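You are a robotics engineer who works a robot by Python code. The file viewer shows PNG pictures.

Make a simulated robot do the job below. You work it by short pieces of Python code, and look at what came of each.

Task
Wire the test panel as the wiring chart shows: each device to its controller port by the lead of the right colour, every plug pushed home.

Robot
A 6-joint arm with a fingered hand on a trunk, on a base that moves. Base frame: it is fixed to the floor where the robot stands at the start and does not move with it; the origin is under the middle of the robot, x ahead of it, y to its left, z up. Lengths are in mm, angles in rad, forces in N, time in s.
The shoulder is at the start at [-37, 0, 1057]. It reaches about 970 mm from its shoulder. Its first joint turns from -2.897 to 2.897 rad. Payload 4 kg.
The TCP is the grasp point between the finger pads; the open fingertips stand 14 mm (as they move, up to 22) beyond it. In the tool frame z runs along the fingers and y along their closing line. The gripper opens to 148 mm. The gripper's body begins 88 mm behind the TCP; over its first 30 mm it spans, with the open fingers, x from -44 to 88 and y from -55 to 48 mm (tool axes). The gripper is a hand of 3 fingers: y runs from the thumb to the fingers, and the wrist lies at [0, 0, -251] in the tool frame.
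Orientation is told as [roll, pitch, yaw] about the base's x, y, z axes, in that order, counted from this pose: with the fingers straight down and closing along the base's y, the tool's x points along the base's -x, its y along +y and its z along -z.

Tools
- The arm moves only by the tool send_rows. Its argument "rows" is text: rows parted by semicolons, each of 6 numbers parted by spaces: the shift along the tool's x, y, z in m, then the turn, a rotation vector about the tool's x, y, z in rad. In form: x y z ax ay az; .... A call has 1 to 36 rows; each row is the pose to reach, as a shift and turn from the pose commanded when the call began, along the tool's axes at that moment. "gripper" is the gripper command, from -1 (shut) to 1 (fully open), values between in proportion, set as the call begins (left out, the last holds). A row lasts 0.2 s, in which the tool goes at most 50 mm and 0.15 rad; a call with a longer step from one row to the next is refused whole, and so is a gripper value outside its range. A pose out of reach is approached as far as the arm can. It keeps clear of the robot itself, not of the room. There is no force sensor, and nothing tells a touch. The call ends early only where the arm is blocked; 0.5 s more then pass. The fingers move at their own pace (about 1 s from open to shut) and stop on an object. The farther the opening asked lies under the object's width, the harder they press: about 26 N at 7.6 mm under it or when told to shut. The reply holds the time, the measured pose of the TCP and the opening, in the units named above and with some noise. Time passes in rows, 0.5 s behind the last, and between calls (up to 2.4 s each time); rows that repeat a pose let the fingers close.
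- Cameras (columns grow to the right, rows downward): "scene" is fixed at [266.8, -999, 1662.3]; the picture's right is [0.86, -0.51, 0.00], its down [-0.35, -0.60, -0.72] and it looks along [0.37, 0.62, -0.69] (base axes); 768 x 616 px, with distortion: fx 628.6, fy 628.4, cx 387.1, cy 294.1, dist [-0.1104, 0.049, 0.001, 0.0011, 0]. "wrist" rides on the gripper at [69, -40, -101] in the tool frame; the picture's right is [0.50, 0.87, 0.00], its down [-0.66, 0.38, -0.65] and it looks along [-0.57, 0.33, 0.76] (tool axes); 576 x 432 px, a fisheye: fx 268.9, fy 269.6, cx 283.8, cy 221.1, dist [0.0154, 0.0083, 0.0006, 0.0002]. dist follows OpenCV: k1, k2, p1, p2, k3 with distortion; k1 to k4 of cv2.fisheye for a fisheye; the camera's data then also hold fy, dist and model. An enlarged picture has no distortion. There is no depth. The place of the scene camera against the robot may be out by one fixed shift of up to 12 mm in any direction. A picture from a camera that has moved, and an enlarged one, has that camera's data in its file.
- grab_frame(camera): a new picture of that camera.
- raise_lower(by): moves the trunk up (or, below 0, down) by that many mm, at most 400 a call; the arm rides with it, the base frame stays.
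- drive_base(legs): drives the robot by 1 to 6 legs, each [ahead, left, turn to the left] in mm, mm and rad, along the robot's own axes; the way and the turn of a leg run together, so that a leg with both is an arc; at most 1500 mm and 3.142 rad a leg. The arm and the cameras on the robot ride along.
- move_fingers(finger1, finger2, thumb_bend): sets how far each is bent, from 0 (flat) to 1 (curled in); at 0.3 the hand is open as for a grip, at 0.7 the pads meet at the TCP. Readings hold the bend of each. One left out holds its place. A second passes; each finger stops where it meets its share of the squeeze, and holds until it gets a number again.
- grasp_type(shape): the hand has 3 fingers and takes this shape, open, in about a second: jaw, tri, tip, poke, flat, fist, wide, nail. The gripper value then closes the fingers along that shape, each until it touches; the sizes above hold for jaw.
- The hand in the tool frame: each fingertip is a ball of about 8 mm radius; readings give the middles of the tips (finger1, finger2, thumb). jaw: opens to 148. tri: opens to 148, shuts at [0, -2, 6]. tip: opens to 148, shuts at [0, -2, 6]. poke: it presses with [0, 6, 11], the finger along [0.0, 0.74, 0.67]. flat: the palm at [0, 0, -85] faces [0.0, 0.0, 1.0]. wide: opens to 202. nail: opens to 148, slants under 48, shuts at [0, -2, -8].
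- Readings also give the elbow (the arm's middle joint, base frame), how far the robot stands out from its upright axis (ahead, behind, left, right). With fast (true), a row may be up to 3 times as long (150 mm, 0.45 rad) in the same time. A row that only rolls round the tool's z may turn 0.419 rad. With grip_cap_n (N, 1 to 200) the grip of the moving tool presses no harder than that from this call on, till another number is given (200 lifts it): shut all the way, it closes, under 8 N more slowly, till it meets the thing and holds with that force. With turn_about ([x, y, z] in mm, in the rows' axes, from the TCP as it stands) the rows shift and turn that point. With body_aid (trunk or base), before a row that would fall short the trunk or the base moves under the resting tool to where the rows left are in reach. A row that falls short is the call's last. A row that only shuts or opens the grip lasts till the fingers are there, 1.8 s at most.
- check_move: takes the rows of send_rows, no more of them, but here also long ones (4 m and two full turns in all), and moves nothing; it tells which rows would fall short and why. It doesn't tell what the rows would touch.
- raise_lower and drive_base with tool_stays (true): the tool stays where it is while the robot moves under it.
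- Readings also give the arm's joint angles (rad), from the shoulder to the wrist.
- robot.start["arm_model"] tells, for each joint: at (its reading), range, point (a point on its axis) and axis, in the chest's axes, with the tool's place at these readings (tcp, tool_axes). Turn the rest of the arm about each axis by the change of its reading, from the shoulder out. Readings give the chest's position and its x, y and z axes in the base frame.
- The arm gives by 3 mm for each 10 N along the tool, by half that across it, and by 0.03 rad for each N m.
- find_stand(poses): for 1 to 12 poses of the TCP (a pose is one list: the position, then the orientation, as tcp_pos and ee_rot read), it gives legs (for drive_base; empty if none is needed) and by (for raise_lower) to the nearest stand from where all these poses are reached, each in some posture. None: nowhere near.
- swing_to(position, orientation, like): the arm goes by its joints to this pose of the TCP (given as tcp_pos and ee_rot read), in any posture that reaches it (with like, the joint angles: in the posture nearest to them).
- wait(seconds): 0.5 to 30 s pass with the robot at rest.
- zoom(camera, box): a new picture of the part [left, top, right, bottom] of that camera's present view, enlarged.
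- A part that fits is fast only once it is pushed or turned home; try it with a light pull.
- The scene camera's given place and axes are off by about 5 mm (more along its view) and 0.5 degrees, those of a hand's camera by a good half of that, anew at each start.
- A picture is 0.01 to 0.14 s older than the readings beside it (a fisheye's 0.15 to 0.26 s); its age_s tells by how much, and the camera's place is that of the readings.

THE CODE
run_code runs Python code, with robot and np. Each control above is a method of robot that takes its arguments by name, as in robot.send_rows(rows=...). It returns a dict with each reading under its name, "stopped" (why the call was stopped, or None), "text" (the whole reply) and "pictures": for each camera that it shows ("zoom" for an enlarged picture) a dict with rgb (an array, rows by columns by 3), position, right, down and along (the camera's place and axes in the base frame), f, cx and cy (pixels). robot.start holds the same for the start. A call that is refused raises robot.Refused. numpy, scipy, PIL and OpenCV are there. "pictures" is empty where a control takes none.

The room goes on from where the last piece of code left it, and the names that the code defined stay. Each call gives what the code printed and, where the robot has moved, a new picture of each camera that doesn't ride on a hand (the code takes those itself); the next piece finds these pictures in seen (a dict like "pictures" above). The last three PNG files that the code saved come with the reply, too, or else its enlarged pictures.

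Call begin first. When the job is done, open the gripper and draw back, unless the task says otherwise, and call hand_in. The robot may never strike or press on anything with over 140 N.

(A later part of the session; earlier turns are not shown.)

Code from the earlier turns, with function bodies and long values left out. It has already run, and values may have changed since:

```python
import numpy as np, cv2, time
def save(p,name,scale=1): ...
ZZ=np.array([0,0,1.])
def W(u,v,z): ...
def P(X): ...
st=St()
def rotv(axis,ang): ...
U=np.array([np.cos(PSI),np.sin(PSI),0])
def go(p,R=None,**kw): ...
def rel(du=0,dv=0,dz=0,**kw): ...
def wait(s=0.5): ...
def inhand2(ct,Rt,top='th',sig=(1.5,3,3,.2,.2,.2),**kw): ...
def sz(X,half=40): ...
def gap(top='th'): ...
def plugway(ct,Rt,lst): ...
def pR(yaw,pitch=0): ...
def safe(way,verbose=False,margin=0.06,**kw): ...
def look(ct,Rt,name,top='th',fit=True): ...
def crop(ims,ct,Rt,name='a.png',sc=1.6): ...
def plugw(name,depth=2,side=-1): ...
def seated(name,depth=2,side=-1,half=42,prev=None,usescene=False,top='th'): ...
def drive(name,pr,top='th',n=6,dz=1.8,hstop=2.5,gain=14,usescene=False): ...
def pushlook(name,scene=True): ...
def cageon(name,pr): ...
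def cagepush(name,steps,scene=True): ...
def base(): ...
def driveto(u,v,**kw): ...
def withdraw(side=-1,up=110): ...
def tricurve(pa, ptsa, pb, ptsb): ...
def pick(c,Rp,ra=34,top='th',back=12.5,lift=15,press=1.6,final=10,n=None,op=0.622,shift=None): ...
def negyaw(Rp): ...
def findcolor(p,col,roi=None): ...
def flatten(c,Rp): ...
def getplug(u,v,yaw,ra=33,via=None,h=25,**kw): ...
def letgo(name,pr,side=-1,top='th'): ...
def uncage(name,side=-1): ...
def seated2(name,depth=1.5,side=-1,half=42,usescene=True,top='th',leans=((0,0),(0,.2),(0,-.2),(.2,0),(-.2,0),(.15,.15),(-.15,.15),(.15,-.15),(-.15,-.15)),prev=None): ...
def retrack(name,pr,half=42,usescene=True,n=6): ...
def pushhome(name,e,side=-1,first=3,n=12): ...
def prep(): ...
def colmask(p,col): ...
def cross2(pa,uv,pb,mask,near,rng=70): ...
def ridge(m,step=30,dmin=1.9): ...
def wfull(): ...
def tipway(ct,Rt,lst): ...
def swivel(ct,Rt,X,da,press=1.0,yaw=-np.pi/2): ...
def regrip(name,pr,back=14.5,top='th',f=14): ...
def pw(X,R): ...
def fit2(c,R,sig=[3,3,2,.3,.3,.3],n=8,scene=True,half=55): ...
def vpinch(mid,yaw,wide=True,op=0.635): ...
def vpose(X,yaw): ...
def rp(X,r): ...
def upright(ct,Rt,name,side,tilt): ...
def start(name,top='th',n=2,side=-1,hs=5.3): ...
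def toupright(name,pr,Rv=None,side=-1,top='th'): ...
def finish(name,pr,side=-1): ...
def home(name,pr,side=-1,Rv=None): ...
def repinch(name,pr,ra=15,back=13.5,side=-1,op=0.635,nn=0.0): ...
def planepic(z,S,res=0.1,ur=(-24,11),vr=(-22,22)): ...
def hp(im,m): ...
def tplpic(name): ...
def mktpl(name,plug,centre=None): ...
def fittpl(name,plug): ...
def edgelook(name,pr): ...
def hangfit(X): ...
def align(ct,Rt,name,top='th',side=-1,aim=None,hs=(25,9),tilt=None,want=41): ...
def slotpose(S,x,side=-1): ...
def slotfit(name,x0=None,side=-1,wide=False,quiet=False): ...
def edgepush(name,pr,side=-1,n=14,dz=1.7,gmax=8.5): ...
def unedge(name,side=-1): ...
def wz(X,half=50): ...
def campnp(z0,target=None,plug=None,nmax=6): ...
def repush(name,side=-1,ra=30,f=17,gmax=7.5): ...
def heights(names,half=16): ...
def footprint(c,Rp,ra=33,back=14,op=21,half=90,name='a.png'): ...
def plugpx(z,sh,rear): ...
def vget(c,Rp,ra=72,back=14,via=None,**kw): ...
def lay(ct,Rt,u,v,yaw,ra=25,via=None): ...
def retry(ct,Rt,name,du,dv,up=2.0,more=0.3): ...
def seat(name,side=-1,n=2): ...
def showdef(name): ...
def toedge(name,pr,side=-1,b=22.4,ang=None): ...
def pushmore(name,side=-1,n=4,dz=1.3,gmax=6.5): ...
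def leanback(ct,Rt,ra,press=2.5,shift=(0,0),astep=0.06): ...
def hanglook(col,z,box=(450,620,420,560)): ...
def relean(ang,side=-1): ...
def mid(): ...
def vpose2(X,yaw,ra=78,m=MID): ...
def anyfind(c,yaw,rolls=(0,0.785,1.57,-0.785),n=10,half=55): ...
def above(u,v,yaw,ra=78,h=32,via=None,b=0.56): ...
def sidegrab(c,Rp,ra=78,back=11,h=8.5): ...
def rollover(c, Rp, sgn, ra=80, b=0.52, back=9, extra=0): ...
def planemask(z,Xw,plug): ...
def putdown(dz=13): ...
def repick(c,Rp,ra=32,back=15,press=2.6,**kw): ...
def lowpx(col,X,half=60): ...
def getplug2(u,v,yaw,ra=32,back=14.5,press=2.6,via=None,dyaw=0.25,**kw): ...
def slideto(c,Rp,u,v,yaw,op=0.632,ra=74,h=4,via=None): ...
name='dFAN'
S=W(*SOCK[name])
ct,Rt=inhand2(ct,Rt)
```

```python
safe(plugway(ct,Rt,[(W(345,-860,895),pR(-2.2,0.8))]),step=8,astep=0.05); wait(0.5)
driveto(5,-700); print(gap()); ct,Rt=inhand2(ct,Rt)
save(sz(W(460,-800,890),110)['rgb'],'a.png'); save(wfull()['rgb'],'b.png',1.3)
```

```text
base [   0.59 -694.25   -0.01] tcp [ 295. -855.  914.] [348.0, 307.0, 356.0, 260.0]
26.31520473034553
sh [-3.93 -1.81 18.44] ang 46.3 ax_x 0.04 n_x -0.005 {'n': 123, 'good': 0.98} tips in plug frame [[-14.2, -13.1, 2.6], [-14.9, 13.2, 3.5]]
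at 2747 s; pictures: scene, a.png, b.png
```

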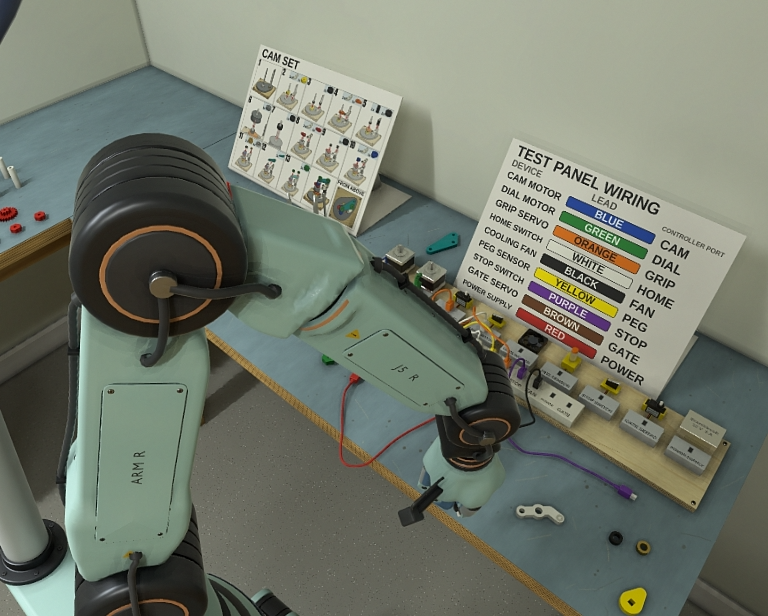

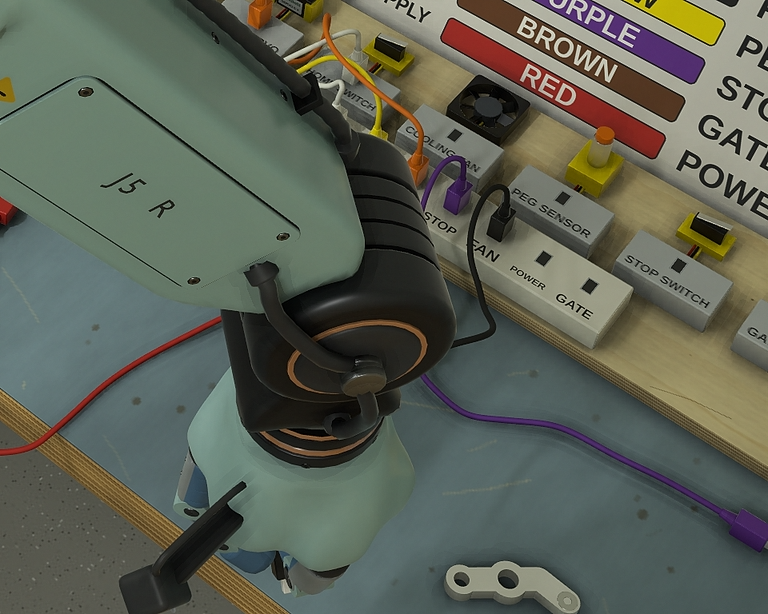

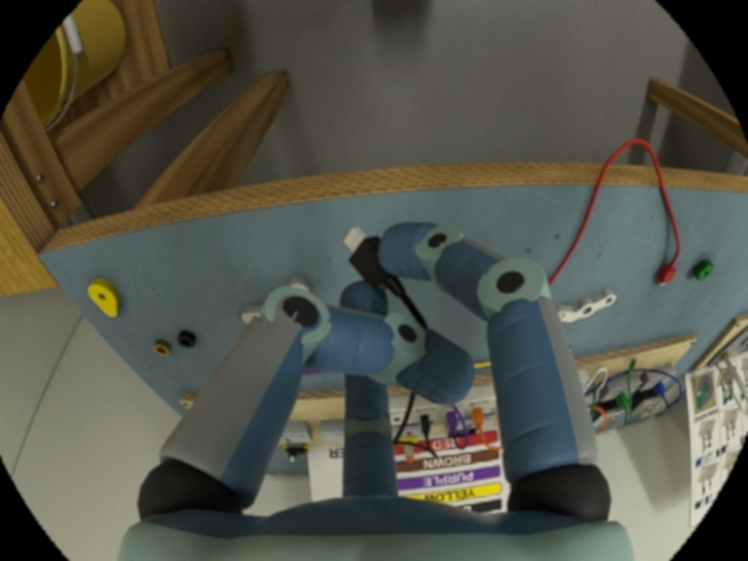

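```python
safe(plugway(ct,Rt,[(W(330,-740,915),pR(-1.8,0.9)),(W(400,-660,940),pR(-1.3,1.05))]),step=10,astep=0.05); wait(0.5)
driveto(50,-700,tool_stays=True)
safe(plugway(ct,Rt,[(W(480,-640,965),pR(-1.0,1.15)),(W(570,-660,985),pR(-1.0,1.15)),(W(628,-700,975),pR(-1.2,1.25))]),step=10,astep=0.05); wait(1); print(gap())
save(sz(W(560,-760,910),90)['rgb'],'a.png'); save(wfull()['rgb'],'b.png',1.3)
```

```text
base [  54.11 -704.38    0.  ] tcp [ 397. -665.  958.] [409.0, 307.0, 356.0, 260.0]
26.31520473034553
at 2762 s; pictures: scene, a.png, b.png
```

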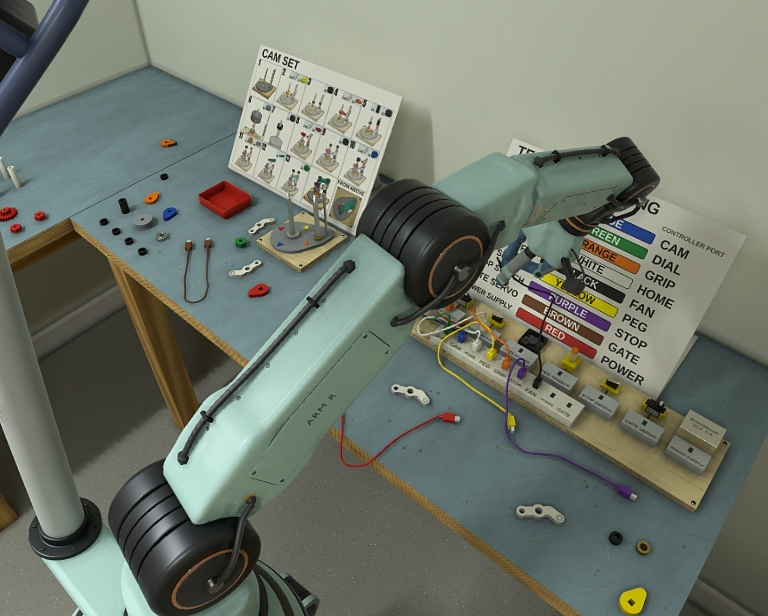

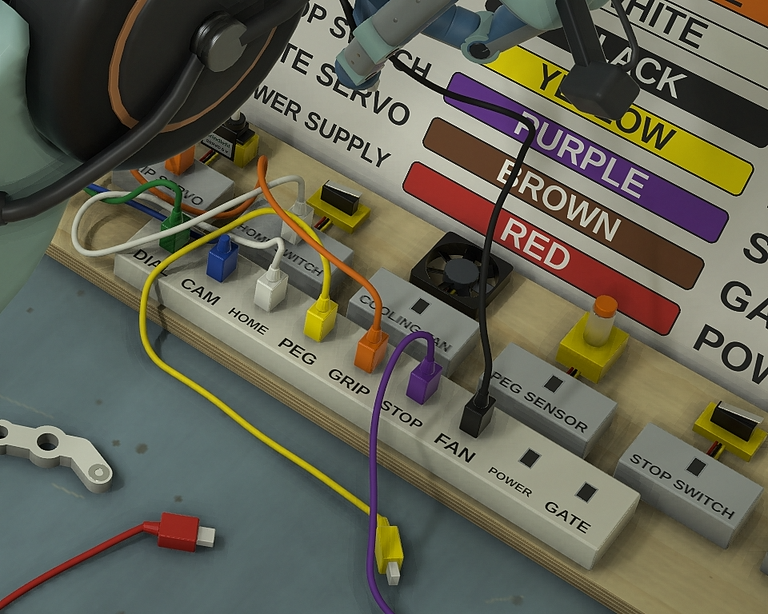

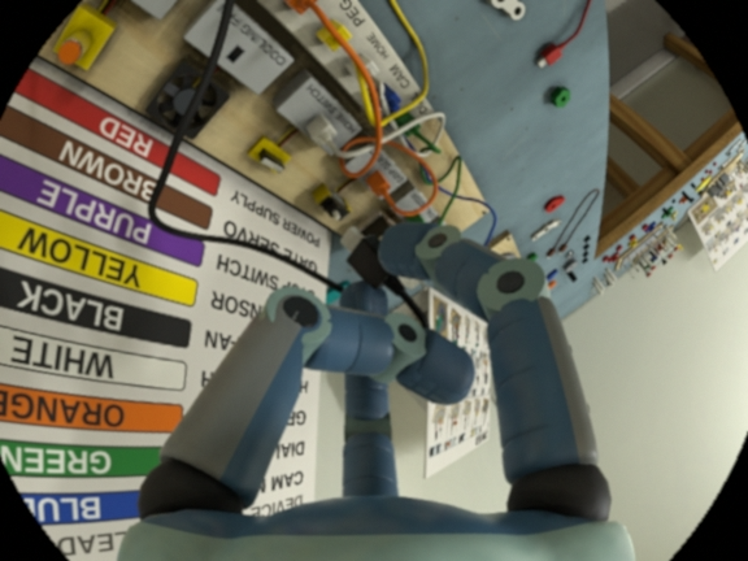

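```python
safe(plugway(ct,Rt,[(W(570,-660,985),pR(-1.1,1.15)),(W(480,-650,960),pR(-1.3,1.1)),(W(390,-700,930),pR(-1.7,0.95)),(W(350,-800,905),pR(-2.2,0.8))]),step=12,astep=0.06); wait(0.5)
driveto(20,-780); print(gap(),P(st.cmd[0]).round(0))
safe(plugway(ct,Rt,[(W(345,-960,910),pR(-2.7,0.7)),(W(440,-1040,925),pR(-2.5,0.75))]),step=9,astep=0.05); wait(0.5); print(gap())
save(sz(W(500,-900,890),120)['rgb'],'a.png'); save(wfull()['rgb'],'b.png',1.3)
```

```text
base [  20.38 -780.03   -0.  ] tcp [ 312. -874.  923.] [350.0, 307.0, 356.0, 260.0]
26.31520473034553 [ 312. -874.  923.]
26.31520473034553
at 2778 s; pictures: scene, a.png, b.png
```

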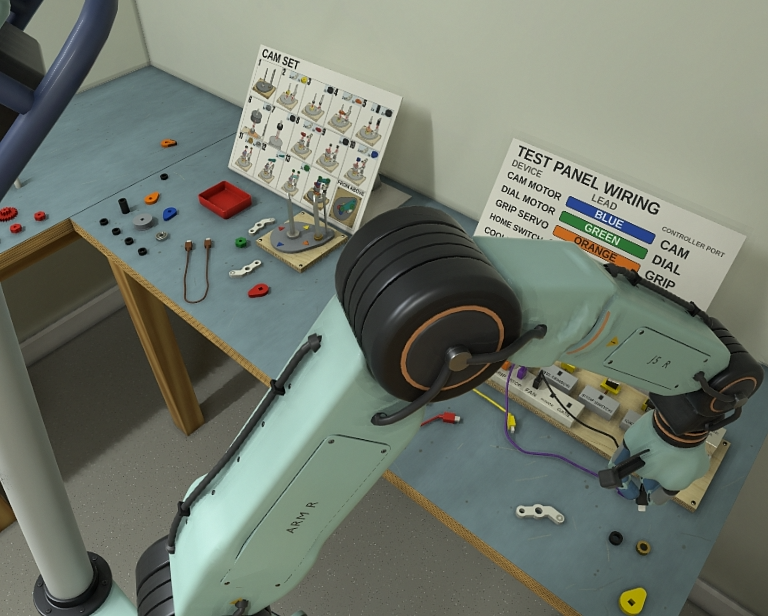

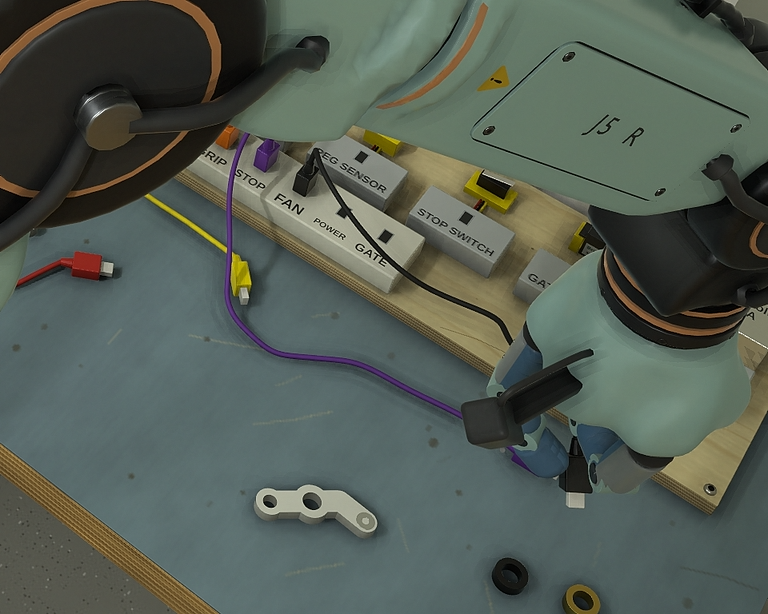

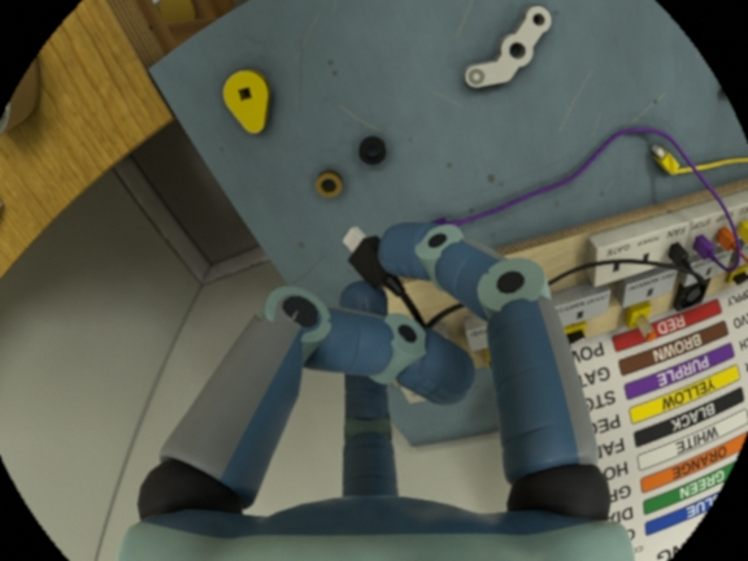

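```python
driveto(55,-760,tool_stays=True)
safe(plugway(ct,Rt,[(W(540,-1030,940),pR(-2.3,0.85)),(W(615,-965,945),pR(-1.95,1.0)),(W(628,-885,945),pR(-1.6,1.15))]),step=9,astep=0.05); wait(0.5); print(gap())
save(sz(W(600,-820,900),90)['rgb'],'a.png'); save(wfull()['rgb'],'b.png',1.3)
```

```text
base [  54.27 -761.81    0.  ] tcp [  440. -1034.   944.] [441.0, 307.0, 356.0, 327.0]
26.31520473034553
at 2787 s; pictures: scene, a.png, b.png
```

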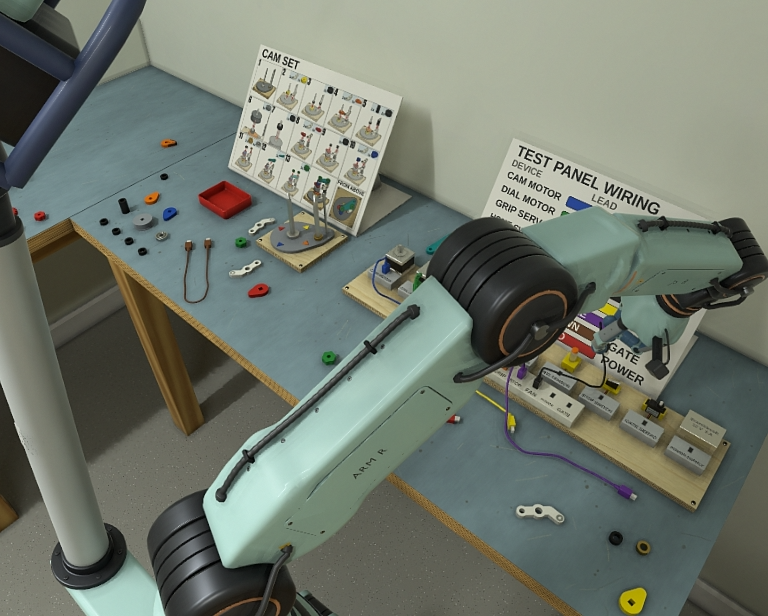

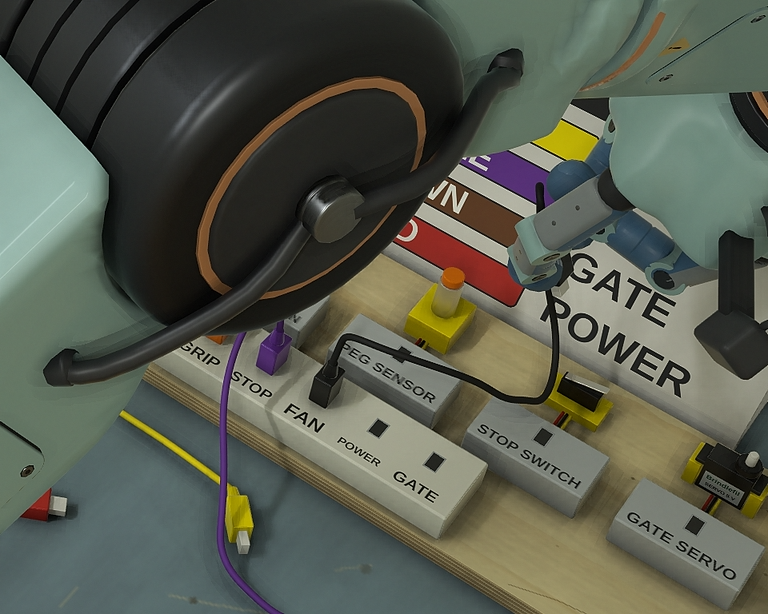

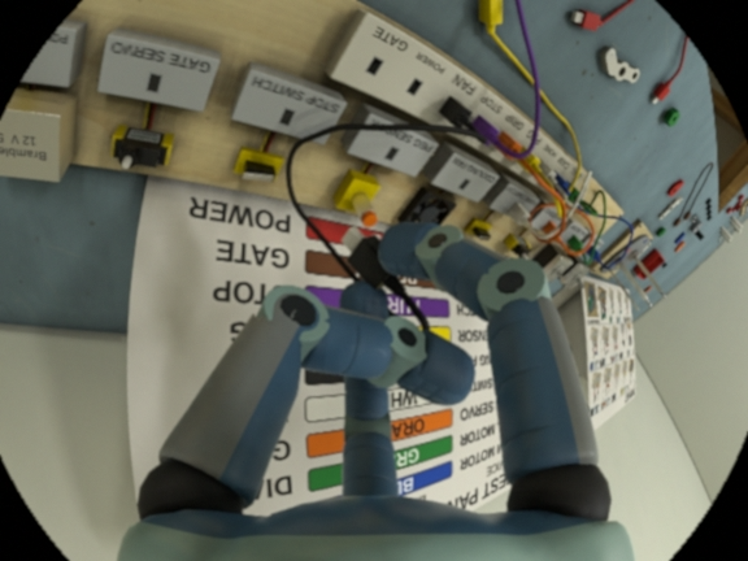

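```python
safe(plugway(ct,Rt,[(W(625,-820,945),pR(-1.5,1.25)),(W(620,-760,925),pR(-1.5,1.38))]),step=9,astep=0.05); wait(0.5); print(gap())
ct,Rt=inhand2(ct,Rt)
driveto(55,-690,tool_stays=True)
save(sz(W(600,-790,890),70)['rgb'],'a.png'); save(wfull()['rgb'],'b.png',1.5)
```

```text
26.31520473034553
sh [-3.58 -3.38 17.08] ang 53.0 ax_x 0.057 n_x -0.011 {'n': 126, 'good': 0.93} tips in plug frame [[-14.0, -13.0, 2.1], [-15.1, 13.3, 3.2]]
base [  59.28 -684.5     0.  ] tcp [ 616. -769.  941.] [615.0, 307.0, 356.0, 297.0]
at 2794 s; pictures: scene, a.png, b.png
```

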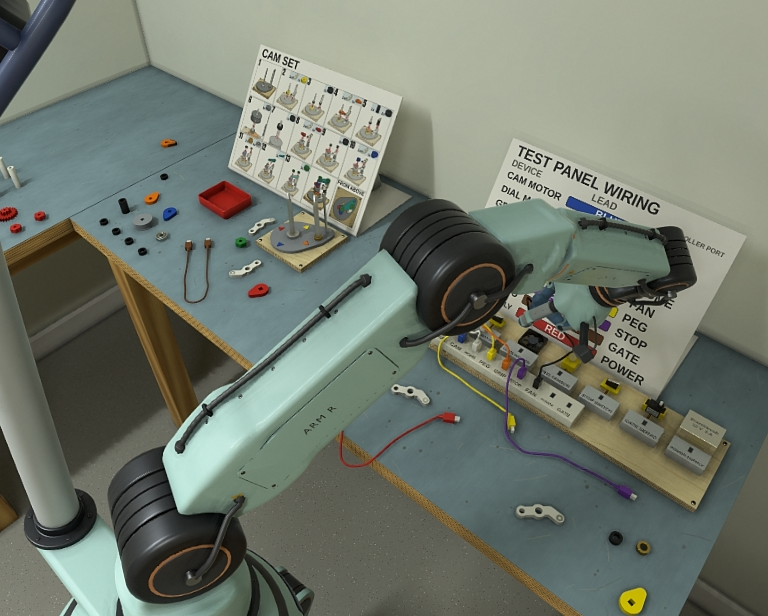

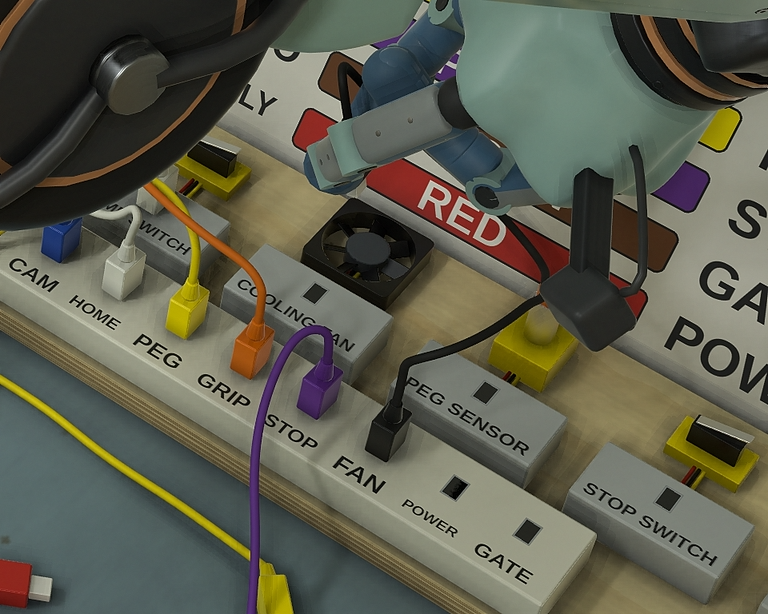

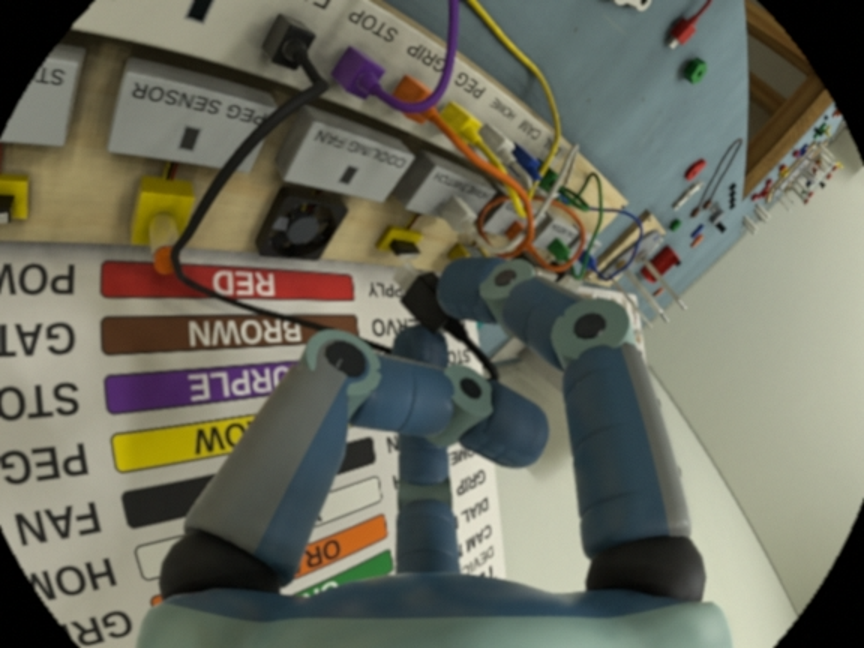

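```python
ct,Rt=align(ct,Rt,name,aim=(-0.55,-0.3),tilt=0.34); save(wz(S+ZZ*8,90)['rgb'],'b.png')
```

```text
sh [-3.98 -3.44 17.64] ang 53.4 ax_x 0.049 n_x -0.002 {'n': 130, 'good': 0.93} tips in plug frame [[-14.4, -13.3, 2.8], [-15.3, 13.0, 3.6]]
avgfit [-4.12 -3.4  17.86] sd [0.06 0.03 0.09] {'n': 126, 'good': 0.94} tips in plug frame [[-14.5, -13.5, 2.9], [-15.5, 12.8, 4.0]]
avgfit [-4.18 -3.38 17.81] sd [0.1  0.02 0.17] {'n': 127, 'good': 0.96} tips in plug frame [[-14.4, -13.6, 3.0], [-15.4, 12.7, 3.9]]
tip [-0.83  0.64  9.16] diff [-0.89  0.67  0.1 ] lean [ 0.005 -0.337] tw -0.005 moved [0.08 0.05 0.01] 0.96 pnp 3 0.02 (True, 0.97)
tip [-0.23  0.01  3.43] diff [-0.57  0.98 -0.47] lean [-0.002 -0.331] tw -0.001 moved [0.09 0.06 0.  ] 0.96 pnp 3 0.06 (True, 0.78)
tip [-0.27  0.03  3.48] diff [-0.35  1.25  0.03] lean [-0.002 -0.331] tw -0.0 moved [0.09 0.06 0.01] 0.96 pnp 3 0.06 (True, 0.77)
tip [-1.13 -0.57  1.44] diff [-0.99  0.91 -0.51] lean [-0.001 -0.332] tw -0.001 moved [0.12 0.07 0.03] 0.94 pnp 3 0.08 (True, 0.71)
tip [-0.96 -0.58  0.4 ] diff [-1.22  0.71  0.09] lean [-0.001 -0.331] tw -0.002 moved [0.13 0.08 0.05] 0.95 pnp 3 0.06 (True, 0.78)
tip [-0.68 -0.18 -0.76] diff [-0.94  1.11  0.24] lean [-0.001 -0.332] tw -0.001 moved [0.55 0.52 0.5 ] 0.96 pnp 3 0.08 (True, 0.66)
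tilt 0.34
at 2802 s; pictures: scene, a.png, b.png
```

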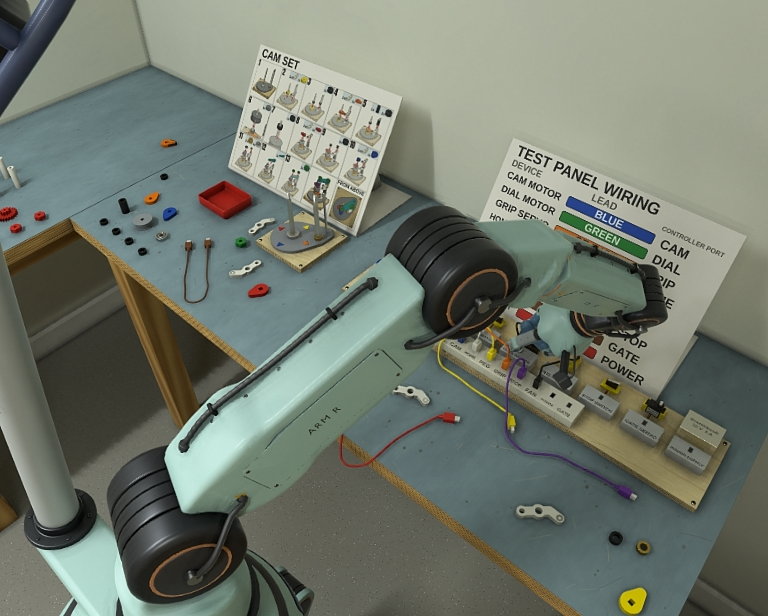

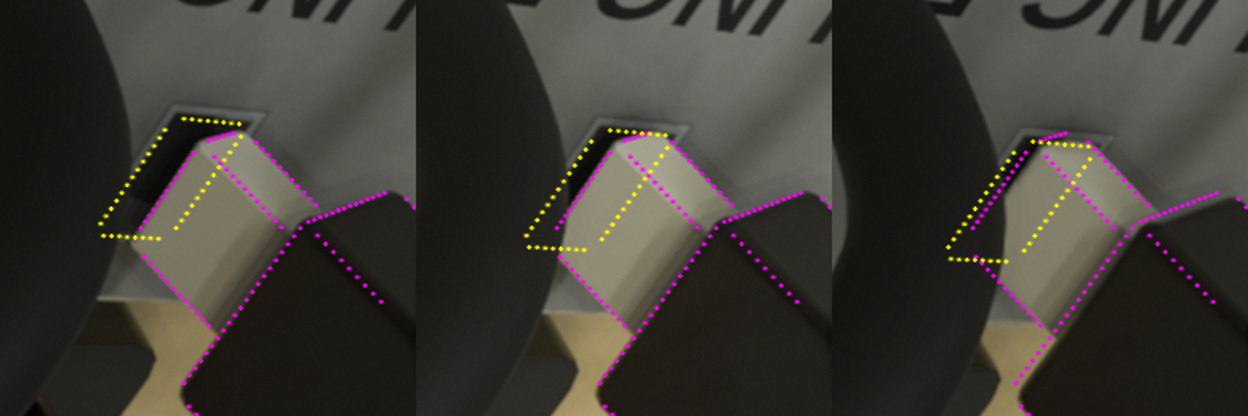

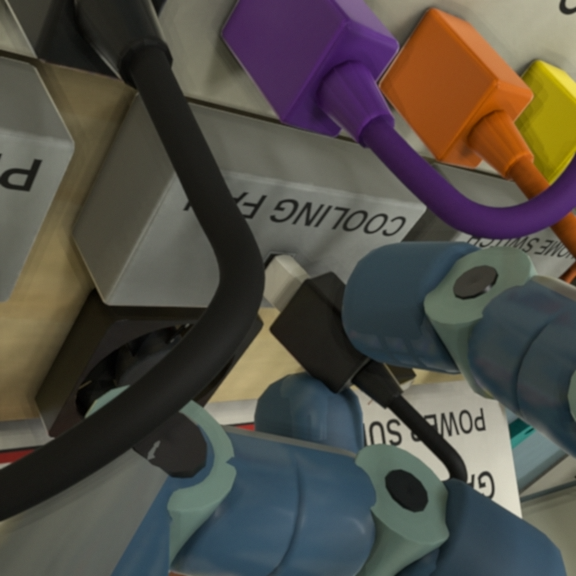

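```python
src='''
def upright2(ct,Rt,name,tilt,dlean,side=-1,dz=-0.15):
    ims=[]; m=mid(); arm=8-((m-ct)@Rt)[0]; n=int(np.ceil(arm*tilt/1.3))
    for i in range(n):
        p,R=st.cmd; R1=rotv(U,side*np.radians(dlean)/n)@R
        go(p+R@m-R1@m+W(0,side*arm*tilt/n,arm*(np.cos(tilt*(1-(i+1)/n))-np.cos(tilt*(1-i/n)))+dz),R1,step=1.6,astep=0.03); wait(0.5)
        Mx=rotv([1,0,0],-(np.radians(dlean)+tilt)/n*0.8); ct,Rt=look(m+Mx@(ct-m),Mx@Rt,name); ims.append(st.im)
    crop(ims[-4:],ct,Rt,'b.png',sc=1.4); return ct,Rt
'''
open('lib26.py','a').write(src); exec(src)
rel(0,0,-0.6); ct,Rt=upright2(ct,Rt,name,0.34,8)
```

```text
tip [-0.13  0.4  -1.04] diff [-0.1   0.45  0.13] lean [-0.009 -0.254] tw -0.004 moved [1.43 1.2  0.79] 0.96 pnp 3 0.03 (True, 0.8)
tip [-0.67 -0.35 -0.64] diff [-0.76  0.44  0.04] lean [ 0.005 -0.227] tw 0.002 moved [0.39 0.28 0.23] 1.0 pnp 3 0.02 (True, 0.8)
tip [-0.85 -0.3  -0.66] diff [-1.03  1.23 -0.11] lean [ 0.012 -0.21 ] tw 0.005 moved [0.3  0.18 0.13] 1.0 pnp 3 0.06 (True, 0.8)
tip [-0.62 -0.03 -0.85] diff [-0.68  0.74 -0.27] lean [ 0.009 -0.14 ] tw 0.001 moved [0.82 0.61 0.16] 1.0 pnp 3 0.05 (True, 0.76)
tip [-0.28  0.22 -0.93] diff [-0.24  0.69 -0.3 ] lean [ 0.001 -0.091] tw -0.006 moved [0.47 0.37 0.11] 0.99 pnp 3 0.02 (True, 0.84)
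tip [-0.45 -0.11 -0.82] diff [-0.38  0.71 -0.2 ] lean [-0.001 -0.061] tw -0.003 moved [0.25 0.22 0.16] 0.99 pnp 3 0.02 (True, 0.87)
tip [-0.65 -0.07 -0.41] diff [-0.51  0.49 -0.18] lean [0.    0.003] tw 0.004 moved [0.66 0.57 0.35] 0.98 pnp 3 0.03 (True, 0.85)
at 2810 s; pictures: scene, b.png
```

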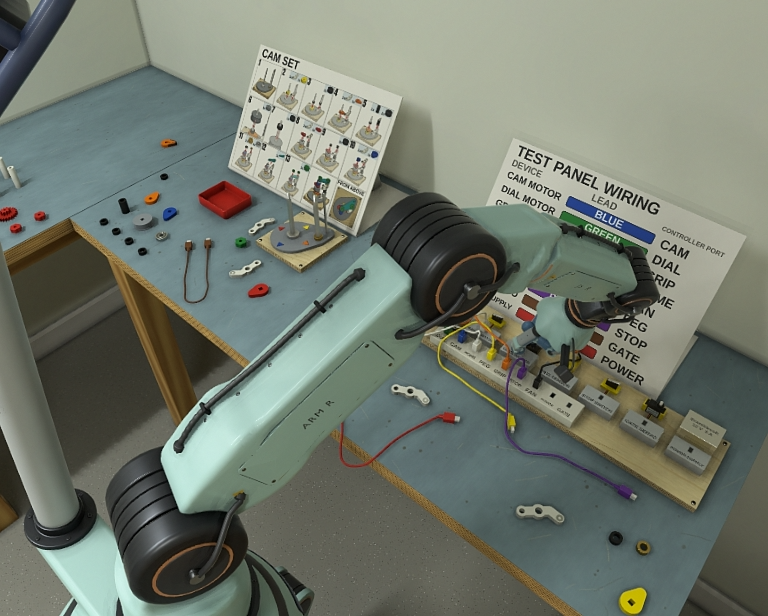

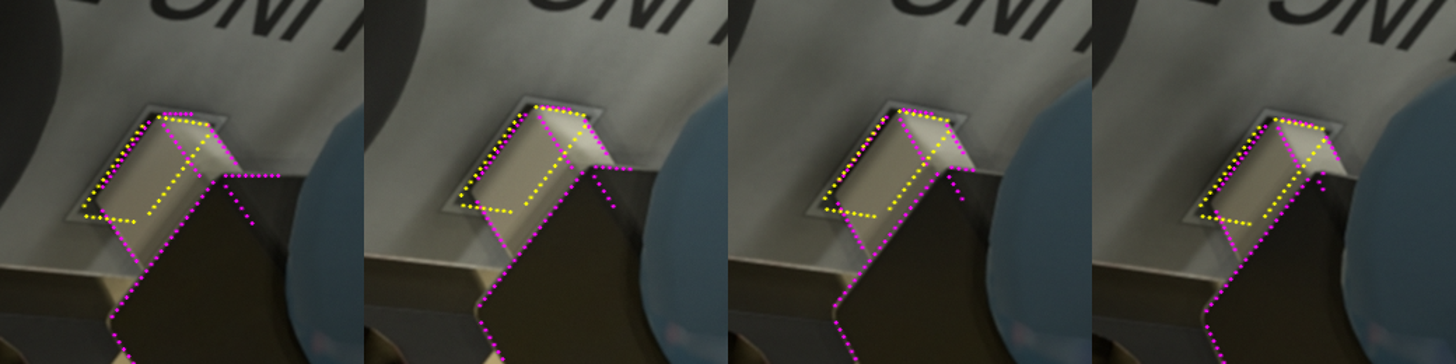

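```python
rel(0.2,0,-0.8); pr=seat(name,n=3)
```

```text
dFAN h 7.0 lean [0.01 0.02] tw -0.02 off [-0.5  0.5] sc 0.75 pin [-14.6  -0.2   3.6] gap 25.9 give [-1.   0.4  0.3] pnp 3
dFAN h 6.1 lean [0.04 0.08] tw 0.08 off [-0.1  0.3] sc 0.75 pin [-14.   -1.5   4.5] gap 25.2 give [-0.5  0.5  0.1] pnp 3
dFAN h 5.8 lean [0.02 0.03] tw 0.11 off [ 0.2 -0. ] sc 0.78 pin [-13.6  -1.7   4.5] gap 25.2 give [-0.4  0.   0.6] pnp 3
dFAN h 5.7 lean [0.09 0.09] tw 0.0 off [0.3 0.1] sc 0.75 pin [-12.2   0.7   3. ] gap 23.8 give [-0.2 -0.1  0.4] pnp 3
at 2816 s; pictures: scene, a.png
```

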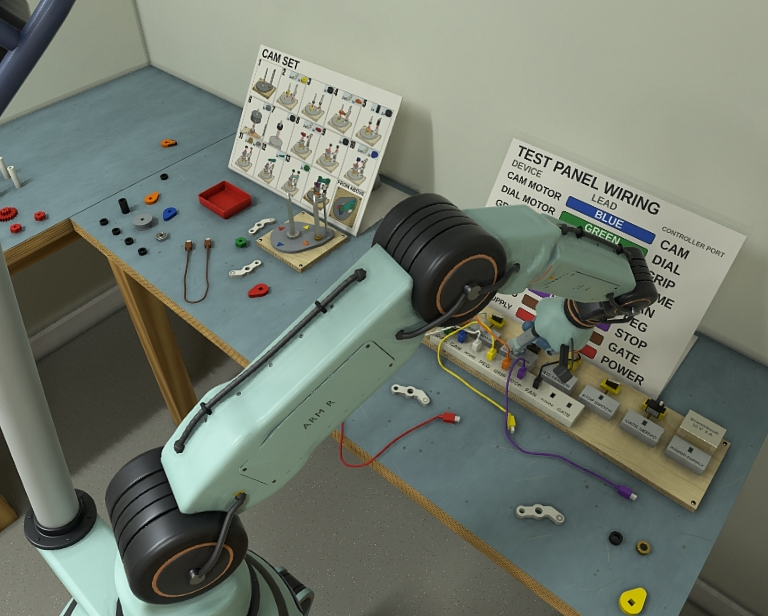

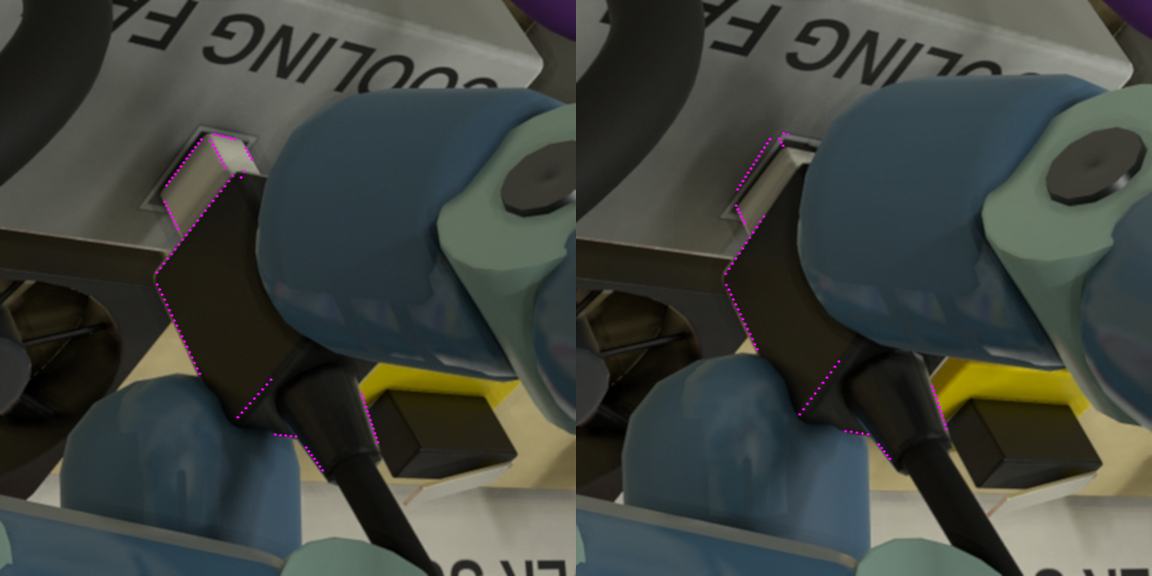

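```python
pr=toedge(name,pr); print(st.pin, st.h)
```

```text
dFAN h 6.7 lean [ 0.05 -0.16] tw -0.07 off [0.  0.1] sc 0.74 pin [-20.5   1.    0.6] gap 30.0 give [-0.7  0.4  0. ] pnp 2
   want [-1.2  3.9  1.9]
dFAN h 6.9 lean [ 0.06 -0.24] tw -0.06 off [0.  0.2] sc 0.73 pin [-22.6   1.5  -0.7] gap 30.0 give [-0.6  0.5 -0.2] pnp 2
   want [-1.6  2.3  0. ]
dFAN h 7.0 lean [ 0.04 -0.24] tw -0.04 off [0.1 0.1] sc 0.74 pin [-23.4   0.5   2.2] gap 18.2 give [-1.   0.1  0.1] pnp 2
[-23.404   0.457   2.183] 6.955553297952974
at 2824 s; pictures: scene, b.png
```

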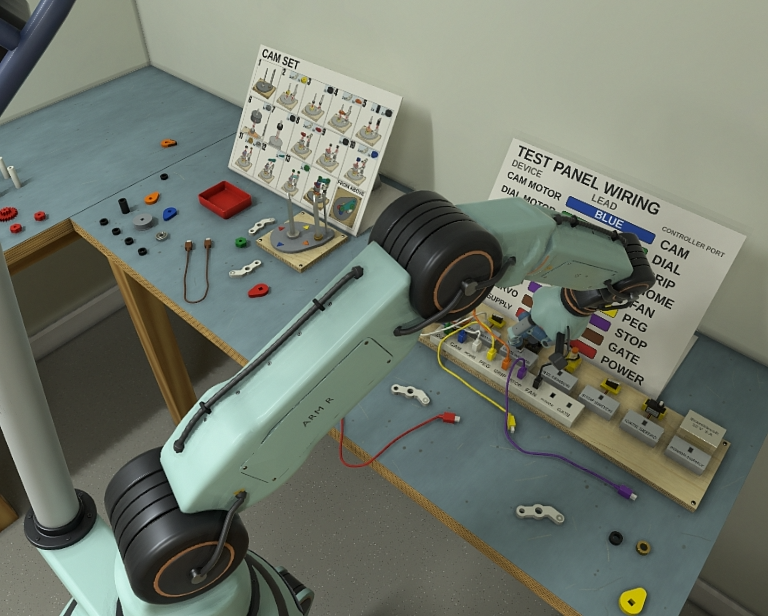

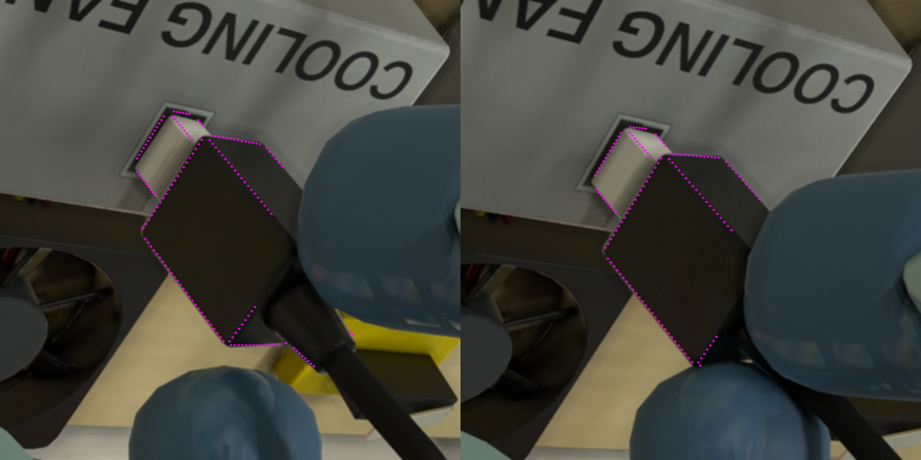

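```python
pr=edgepush(name,pr)
```

```text
dFAN h 6.9 lean [-0.   -0.19] tw -0.08 off [ 0.3 -0.1] sc 0.74 pin [-23.2   0.1   2.2] gap 19.0 give [-0.7  0.8  0.1] pnp 2
dFAN h 6.7 lean [-0.02 -0.12] tw -0.1 off [ 0.2 -0. ] sc 0.75 pin [-23.5  -0.2   3. ] gap 18.6 give [-0.8  0.3  0.5] pnp 2
dFAN h 6.8 lean [ 0.01 -0.03] tw -0.09 off [ 0.3 -0. ] sc 0.76 pin [-23.9   0.4   2.9] gap 19.0 give [-0.4  0.1  0.4] pnp 2
dFAN h 6.6 lean [ 0.   -0.02] tw -0.12 off [0.3 0. ] sc 0.75 pin [-24.7   0.1   2.8] gap 19.0 give [-0.4  0.   0.9] pnp 2
dFAN h 6.0 lean [-0.02 -0.02] tw -0.12 off [0.2 0. ] sc 0.75 pin [-24.8  -0.4   3.5] gap 19.0 give [-0.5 -0.2  2.2] pnp 2
dFAN h 6.1 lean [ 0. -0.] tw -0.11 off [0.2 0.1] sc 0.76 pin [-24.4   0.2   3.4] gap 19.0 give [-0.3 -0.3  3.6] pnp 2
dFAN h 5.1 lean [0.03 0.  ] tw -0.07 off [-0.2  0.2] sc 0.76 pin [-24.2   0.8   1.5] gap 17.9 give [-0.9  0.1  3.9] pnp 2
dFAN h 4.4 lean [-0.02  0.01] tw -0.08 off [-0.  0.] sc 0.74 pin [-24.    0.3   1.9] gap 17.9 give [-0.4 -0.7  4.6] pnp 2
dFAN h 1.3 lean [-0.01 -0.02] tw -0.08 off [-0.1  0.1] sc 0.74 pin [-23.8   0.2   2.2] gap 17.9 give [-0.6 -0.3  3.2] pnp 3
dFAN h -0.2 lean [-0.05 -0.05] tw -0.11 off [-0.1  0.1] sc 0.73 pin [-24.2  -0.4   3. ] gap 17.9 give [-0.3 -0.3  3.9] pnp 3
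dFAN h 0.2 lean [0.03 0.01] tw -0.11 off [-0.   0.1] sc 0.74 pin [-23.7   1.    1.6] gap 17.9 give [-0.7 -0.4  5.2] pnp 3
at 2837 s; pictures: scene, a.png
```

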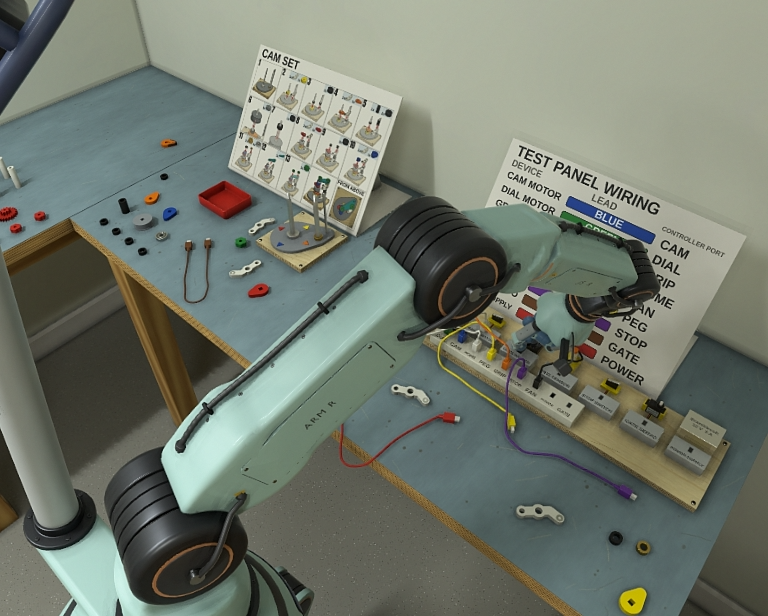

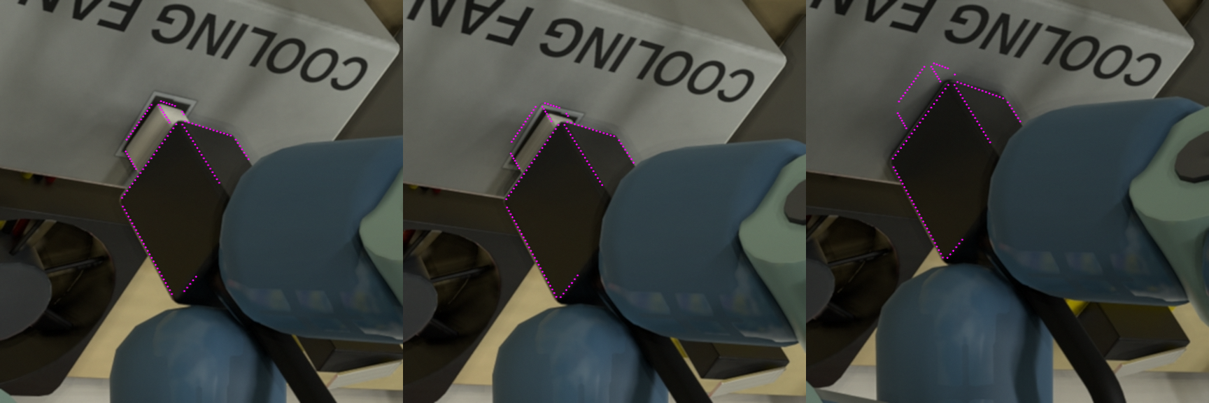

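```python
pr=unedge(name); st.tpl=None
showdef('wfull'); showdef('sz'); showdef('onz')
wfull()
```

```text
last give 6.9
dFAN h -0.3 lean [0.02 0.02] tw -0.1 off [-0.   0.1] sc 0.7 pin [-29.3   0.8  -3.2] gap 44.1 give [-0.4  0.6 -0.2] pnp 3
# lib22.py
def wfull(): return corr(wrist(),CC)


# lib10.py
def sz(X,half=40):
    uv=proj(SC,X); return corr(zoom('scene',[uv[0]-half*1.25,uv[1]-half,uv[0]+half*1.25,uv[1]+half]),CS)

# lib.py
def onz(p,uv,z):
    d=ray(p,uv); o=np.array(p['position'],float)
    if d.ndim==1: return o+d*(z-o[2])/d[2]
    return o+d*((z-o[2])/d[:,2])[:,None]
at 2843 s; pictures: scene, b.png
```

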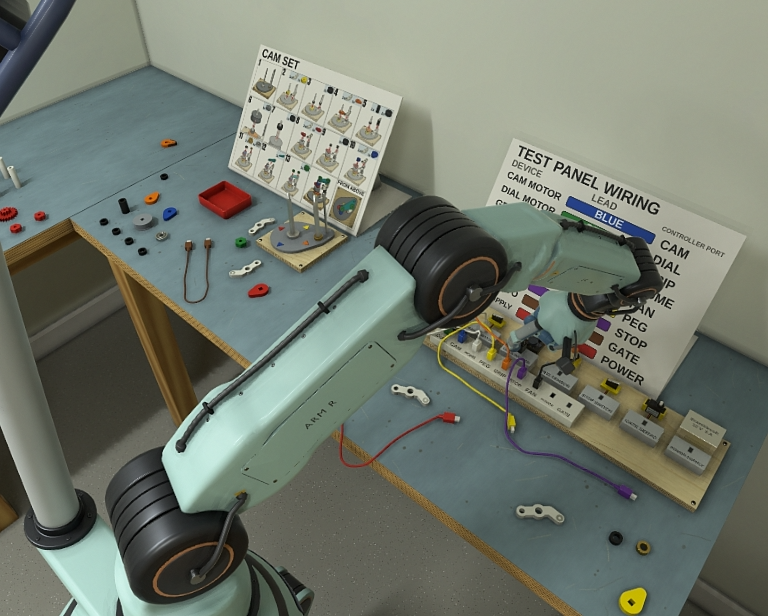

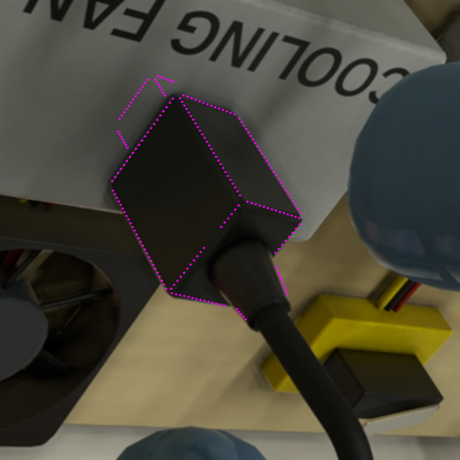

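```python
w=wfull(); save(w['rgb'],'a.png',2)
z=sz(W(620,-790,900),55); save(z['rgb'],'b.png')
print(P(st.cmd[0]))
```

```text
[ 620.955 -767.573  881.393]
at 2843 s; pictures: a.png, b.png
```

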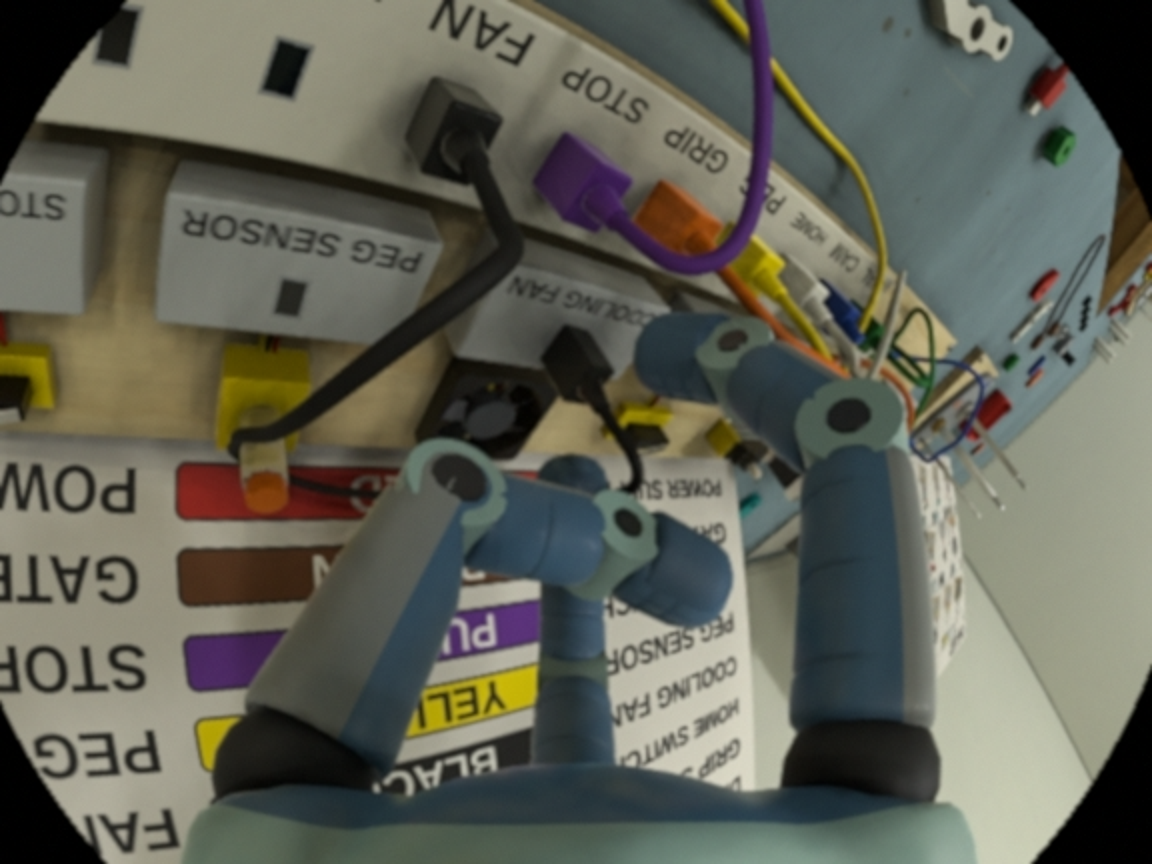

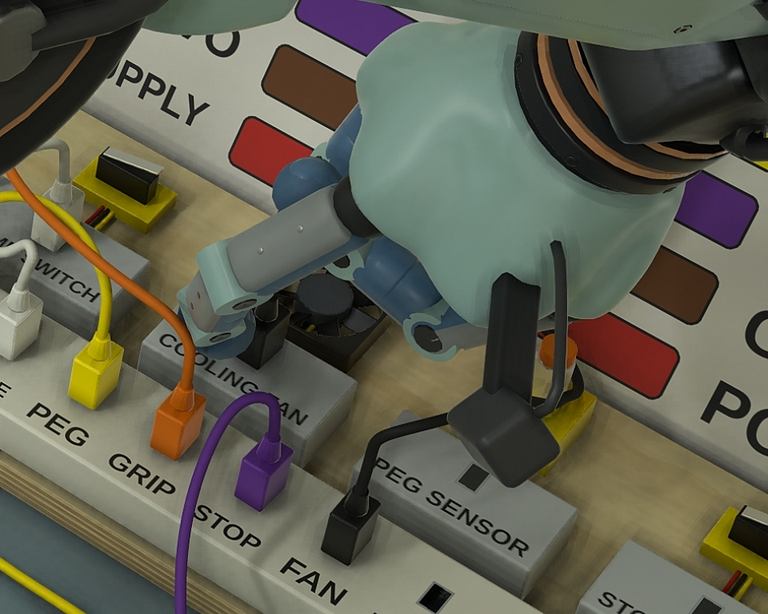

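```python
rel(-2,-6,14,step=8); rel(-3,-6,18,step=8)
w=wfull(); save(w['rgb'],'a.png',2)
z=sz(W(620,-790,900),55); save(z['rgb'],'b.png')
```

```text
at 2845 s; pictures: scene, a.png, b.png
```

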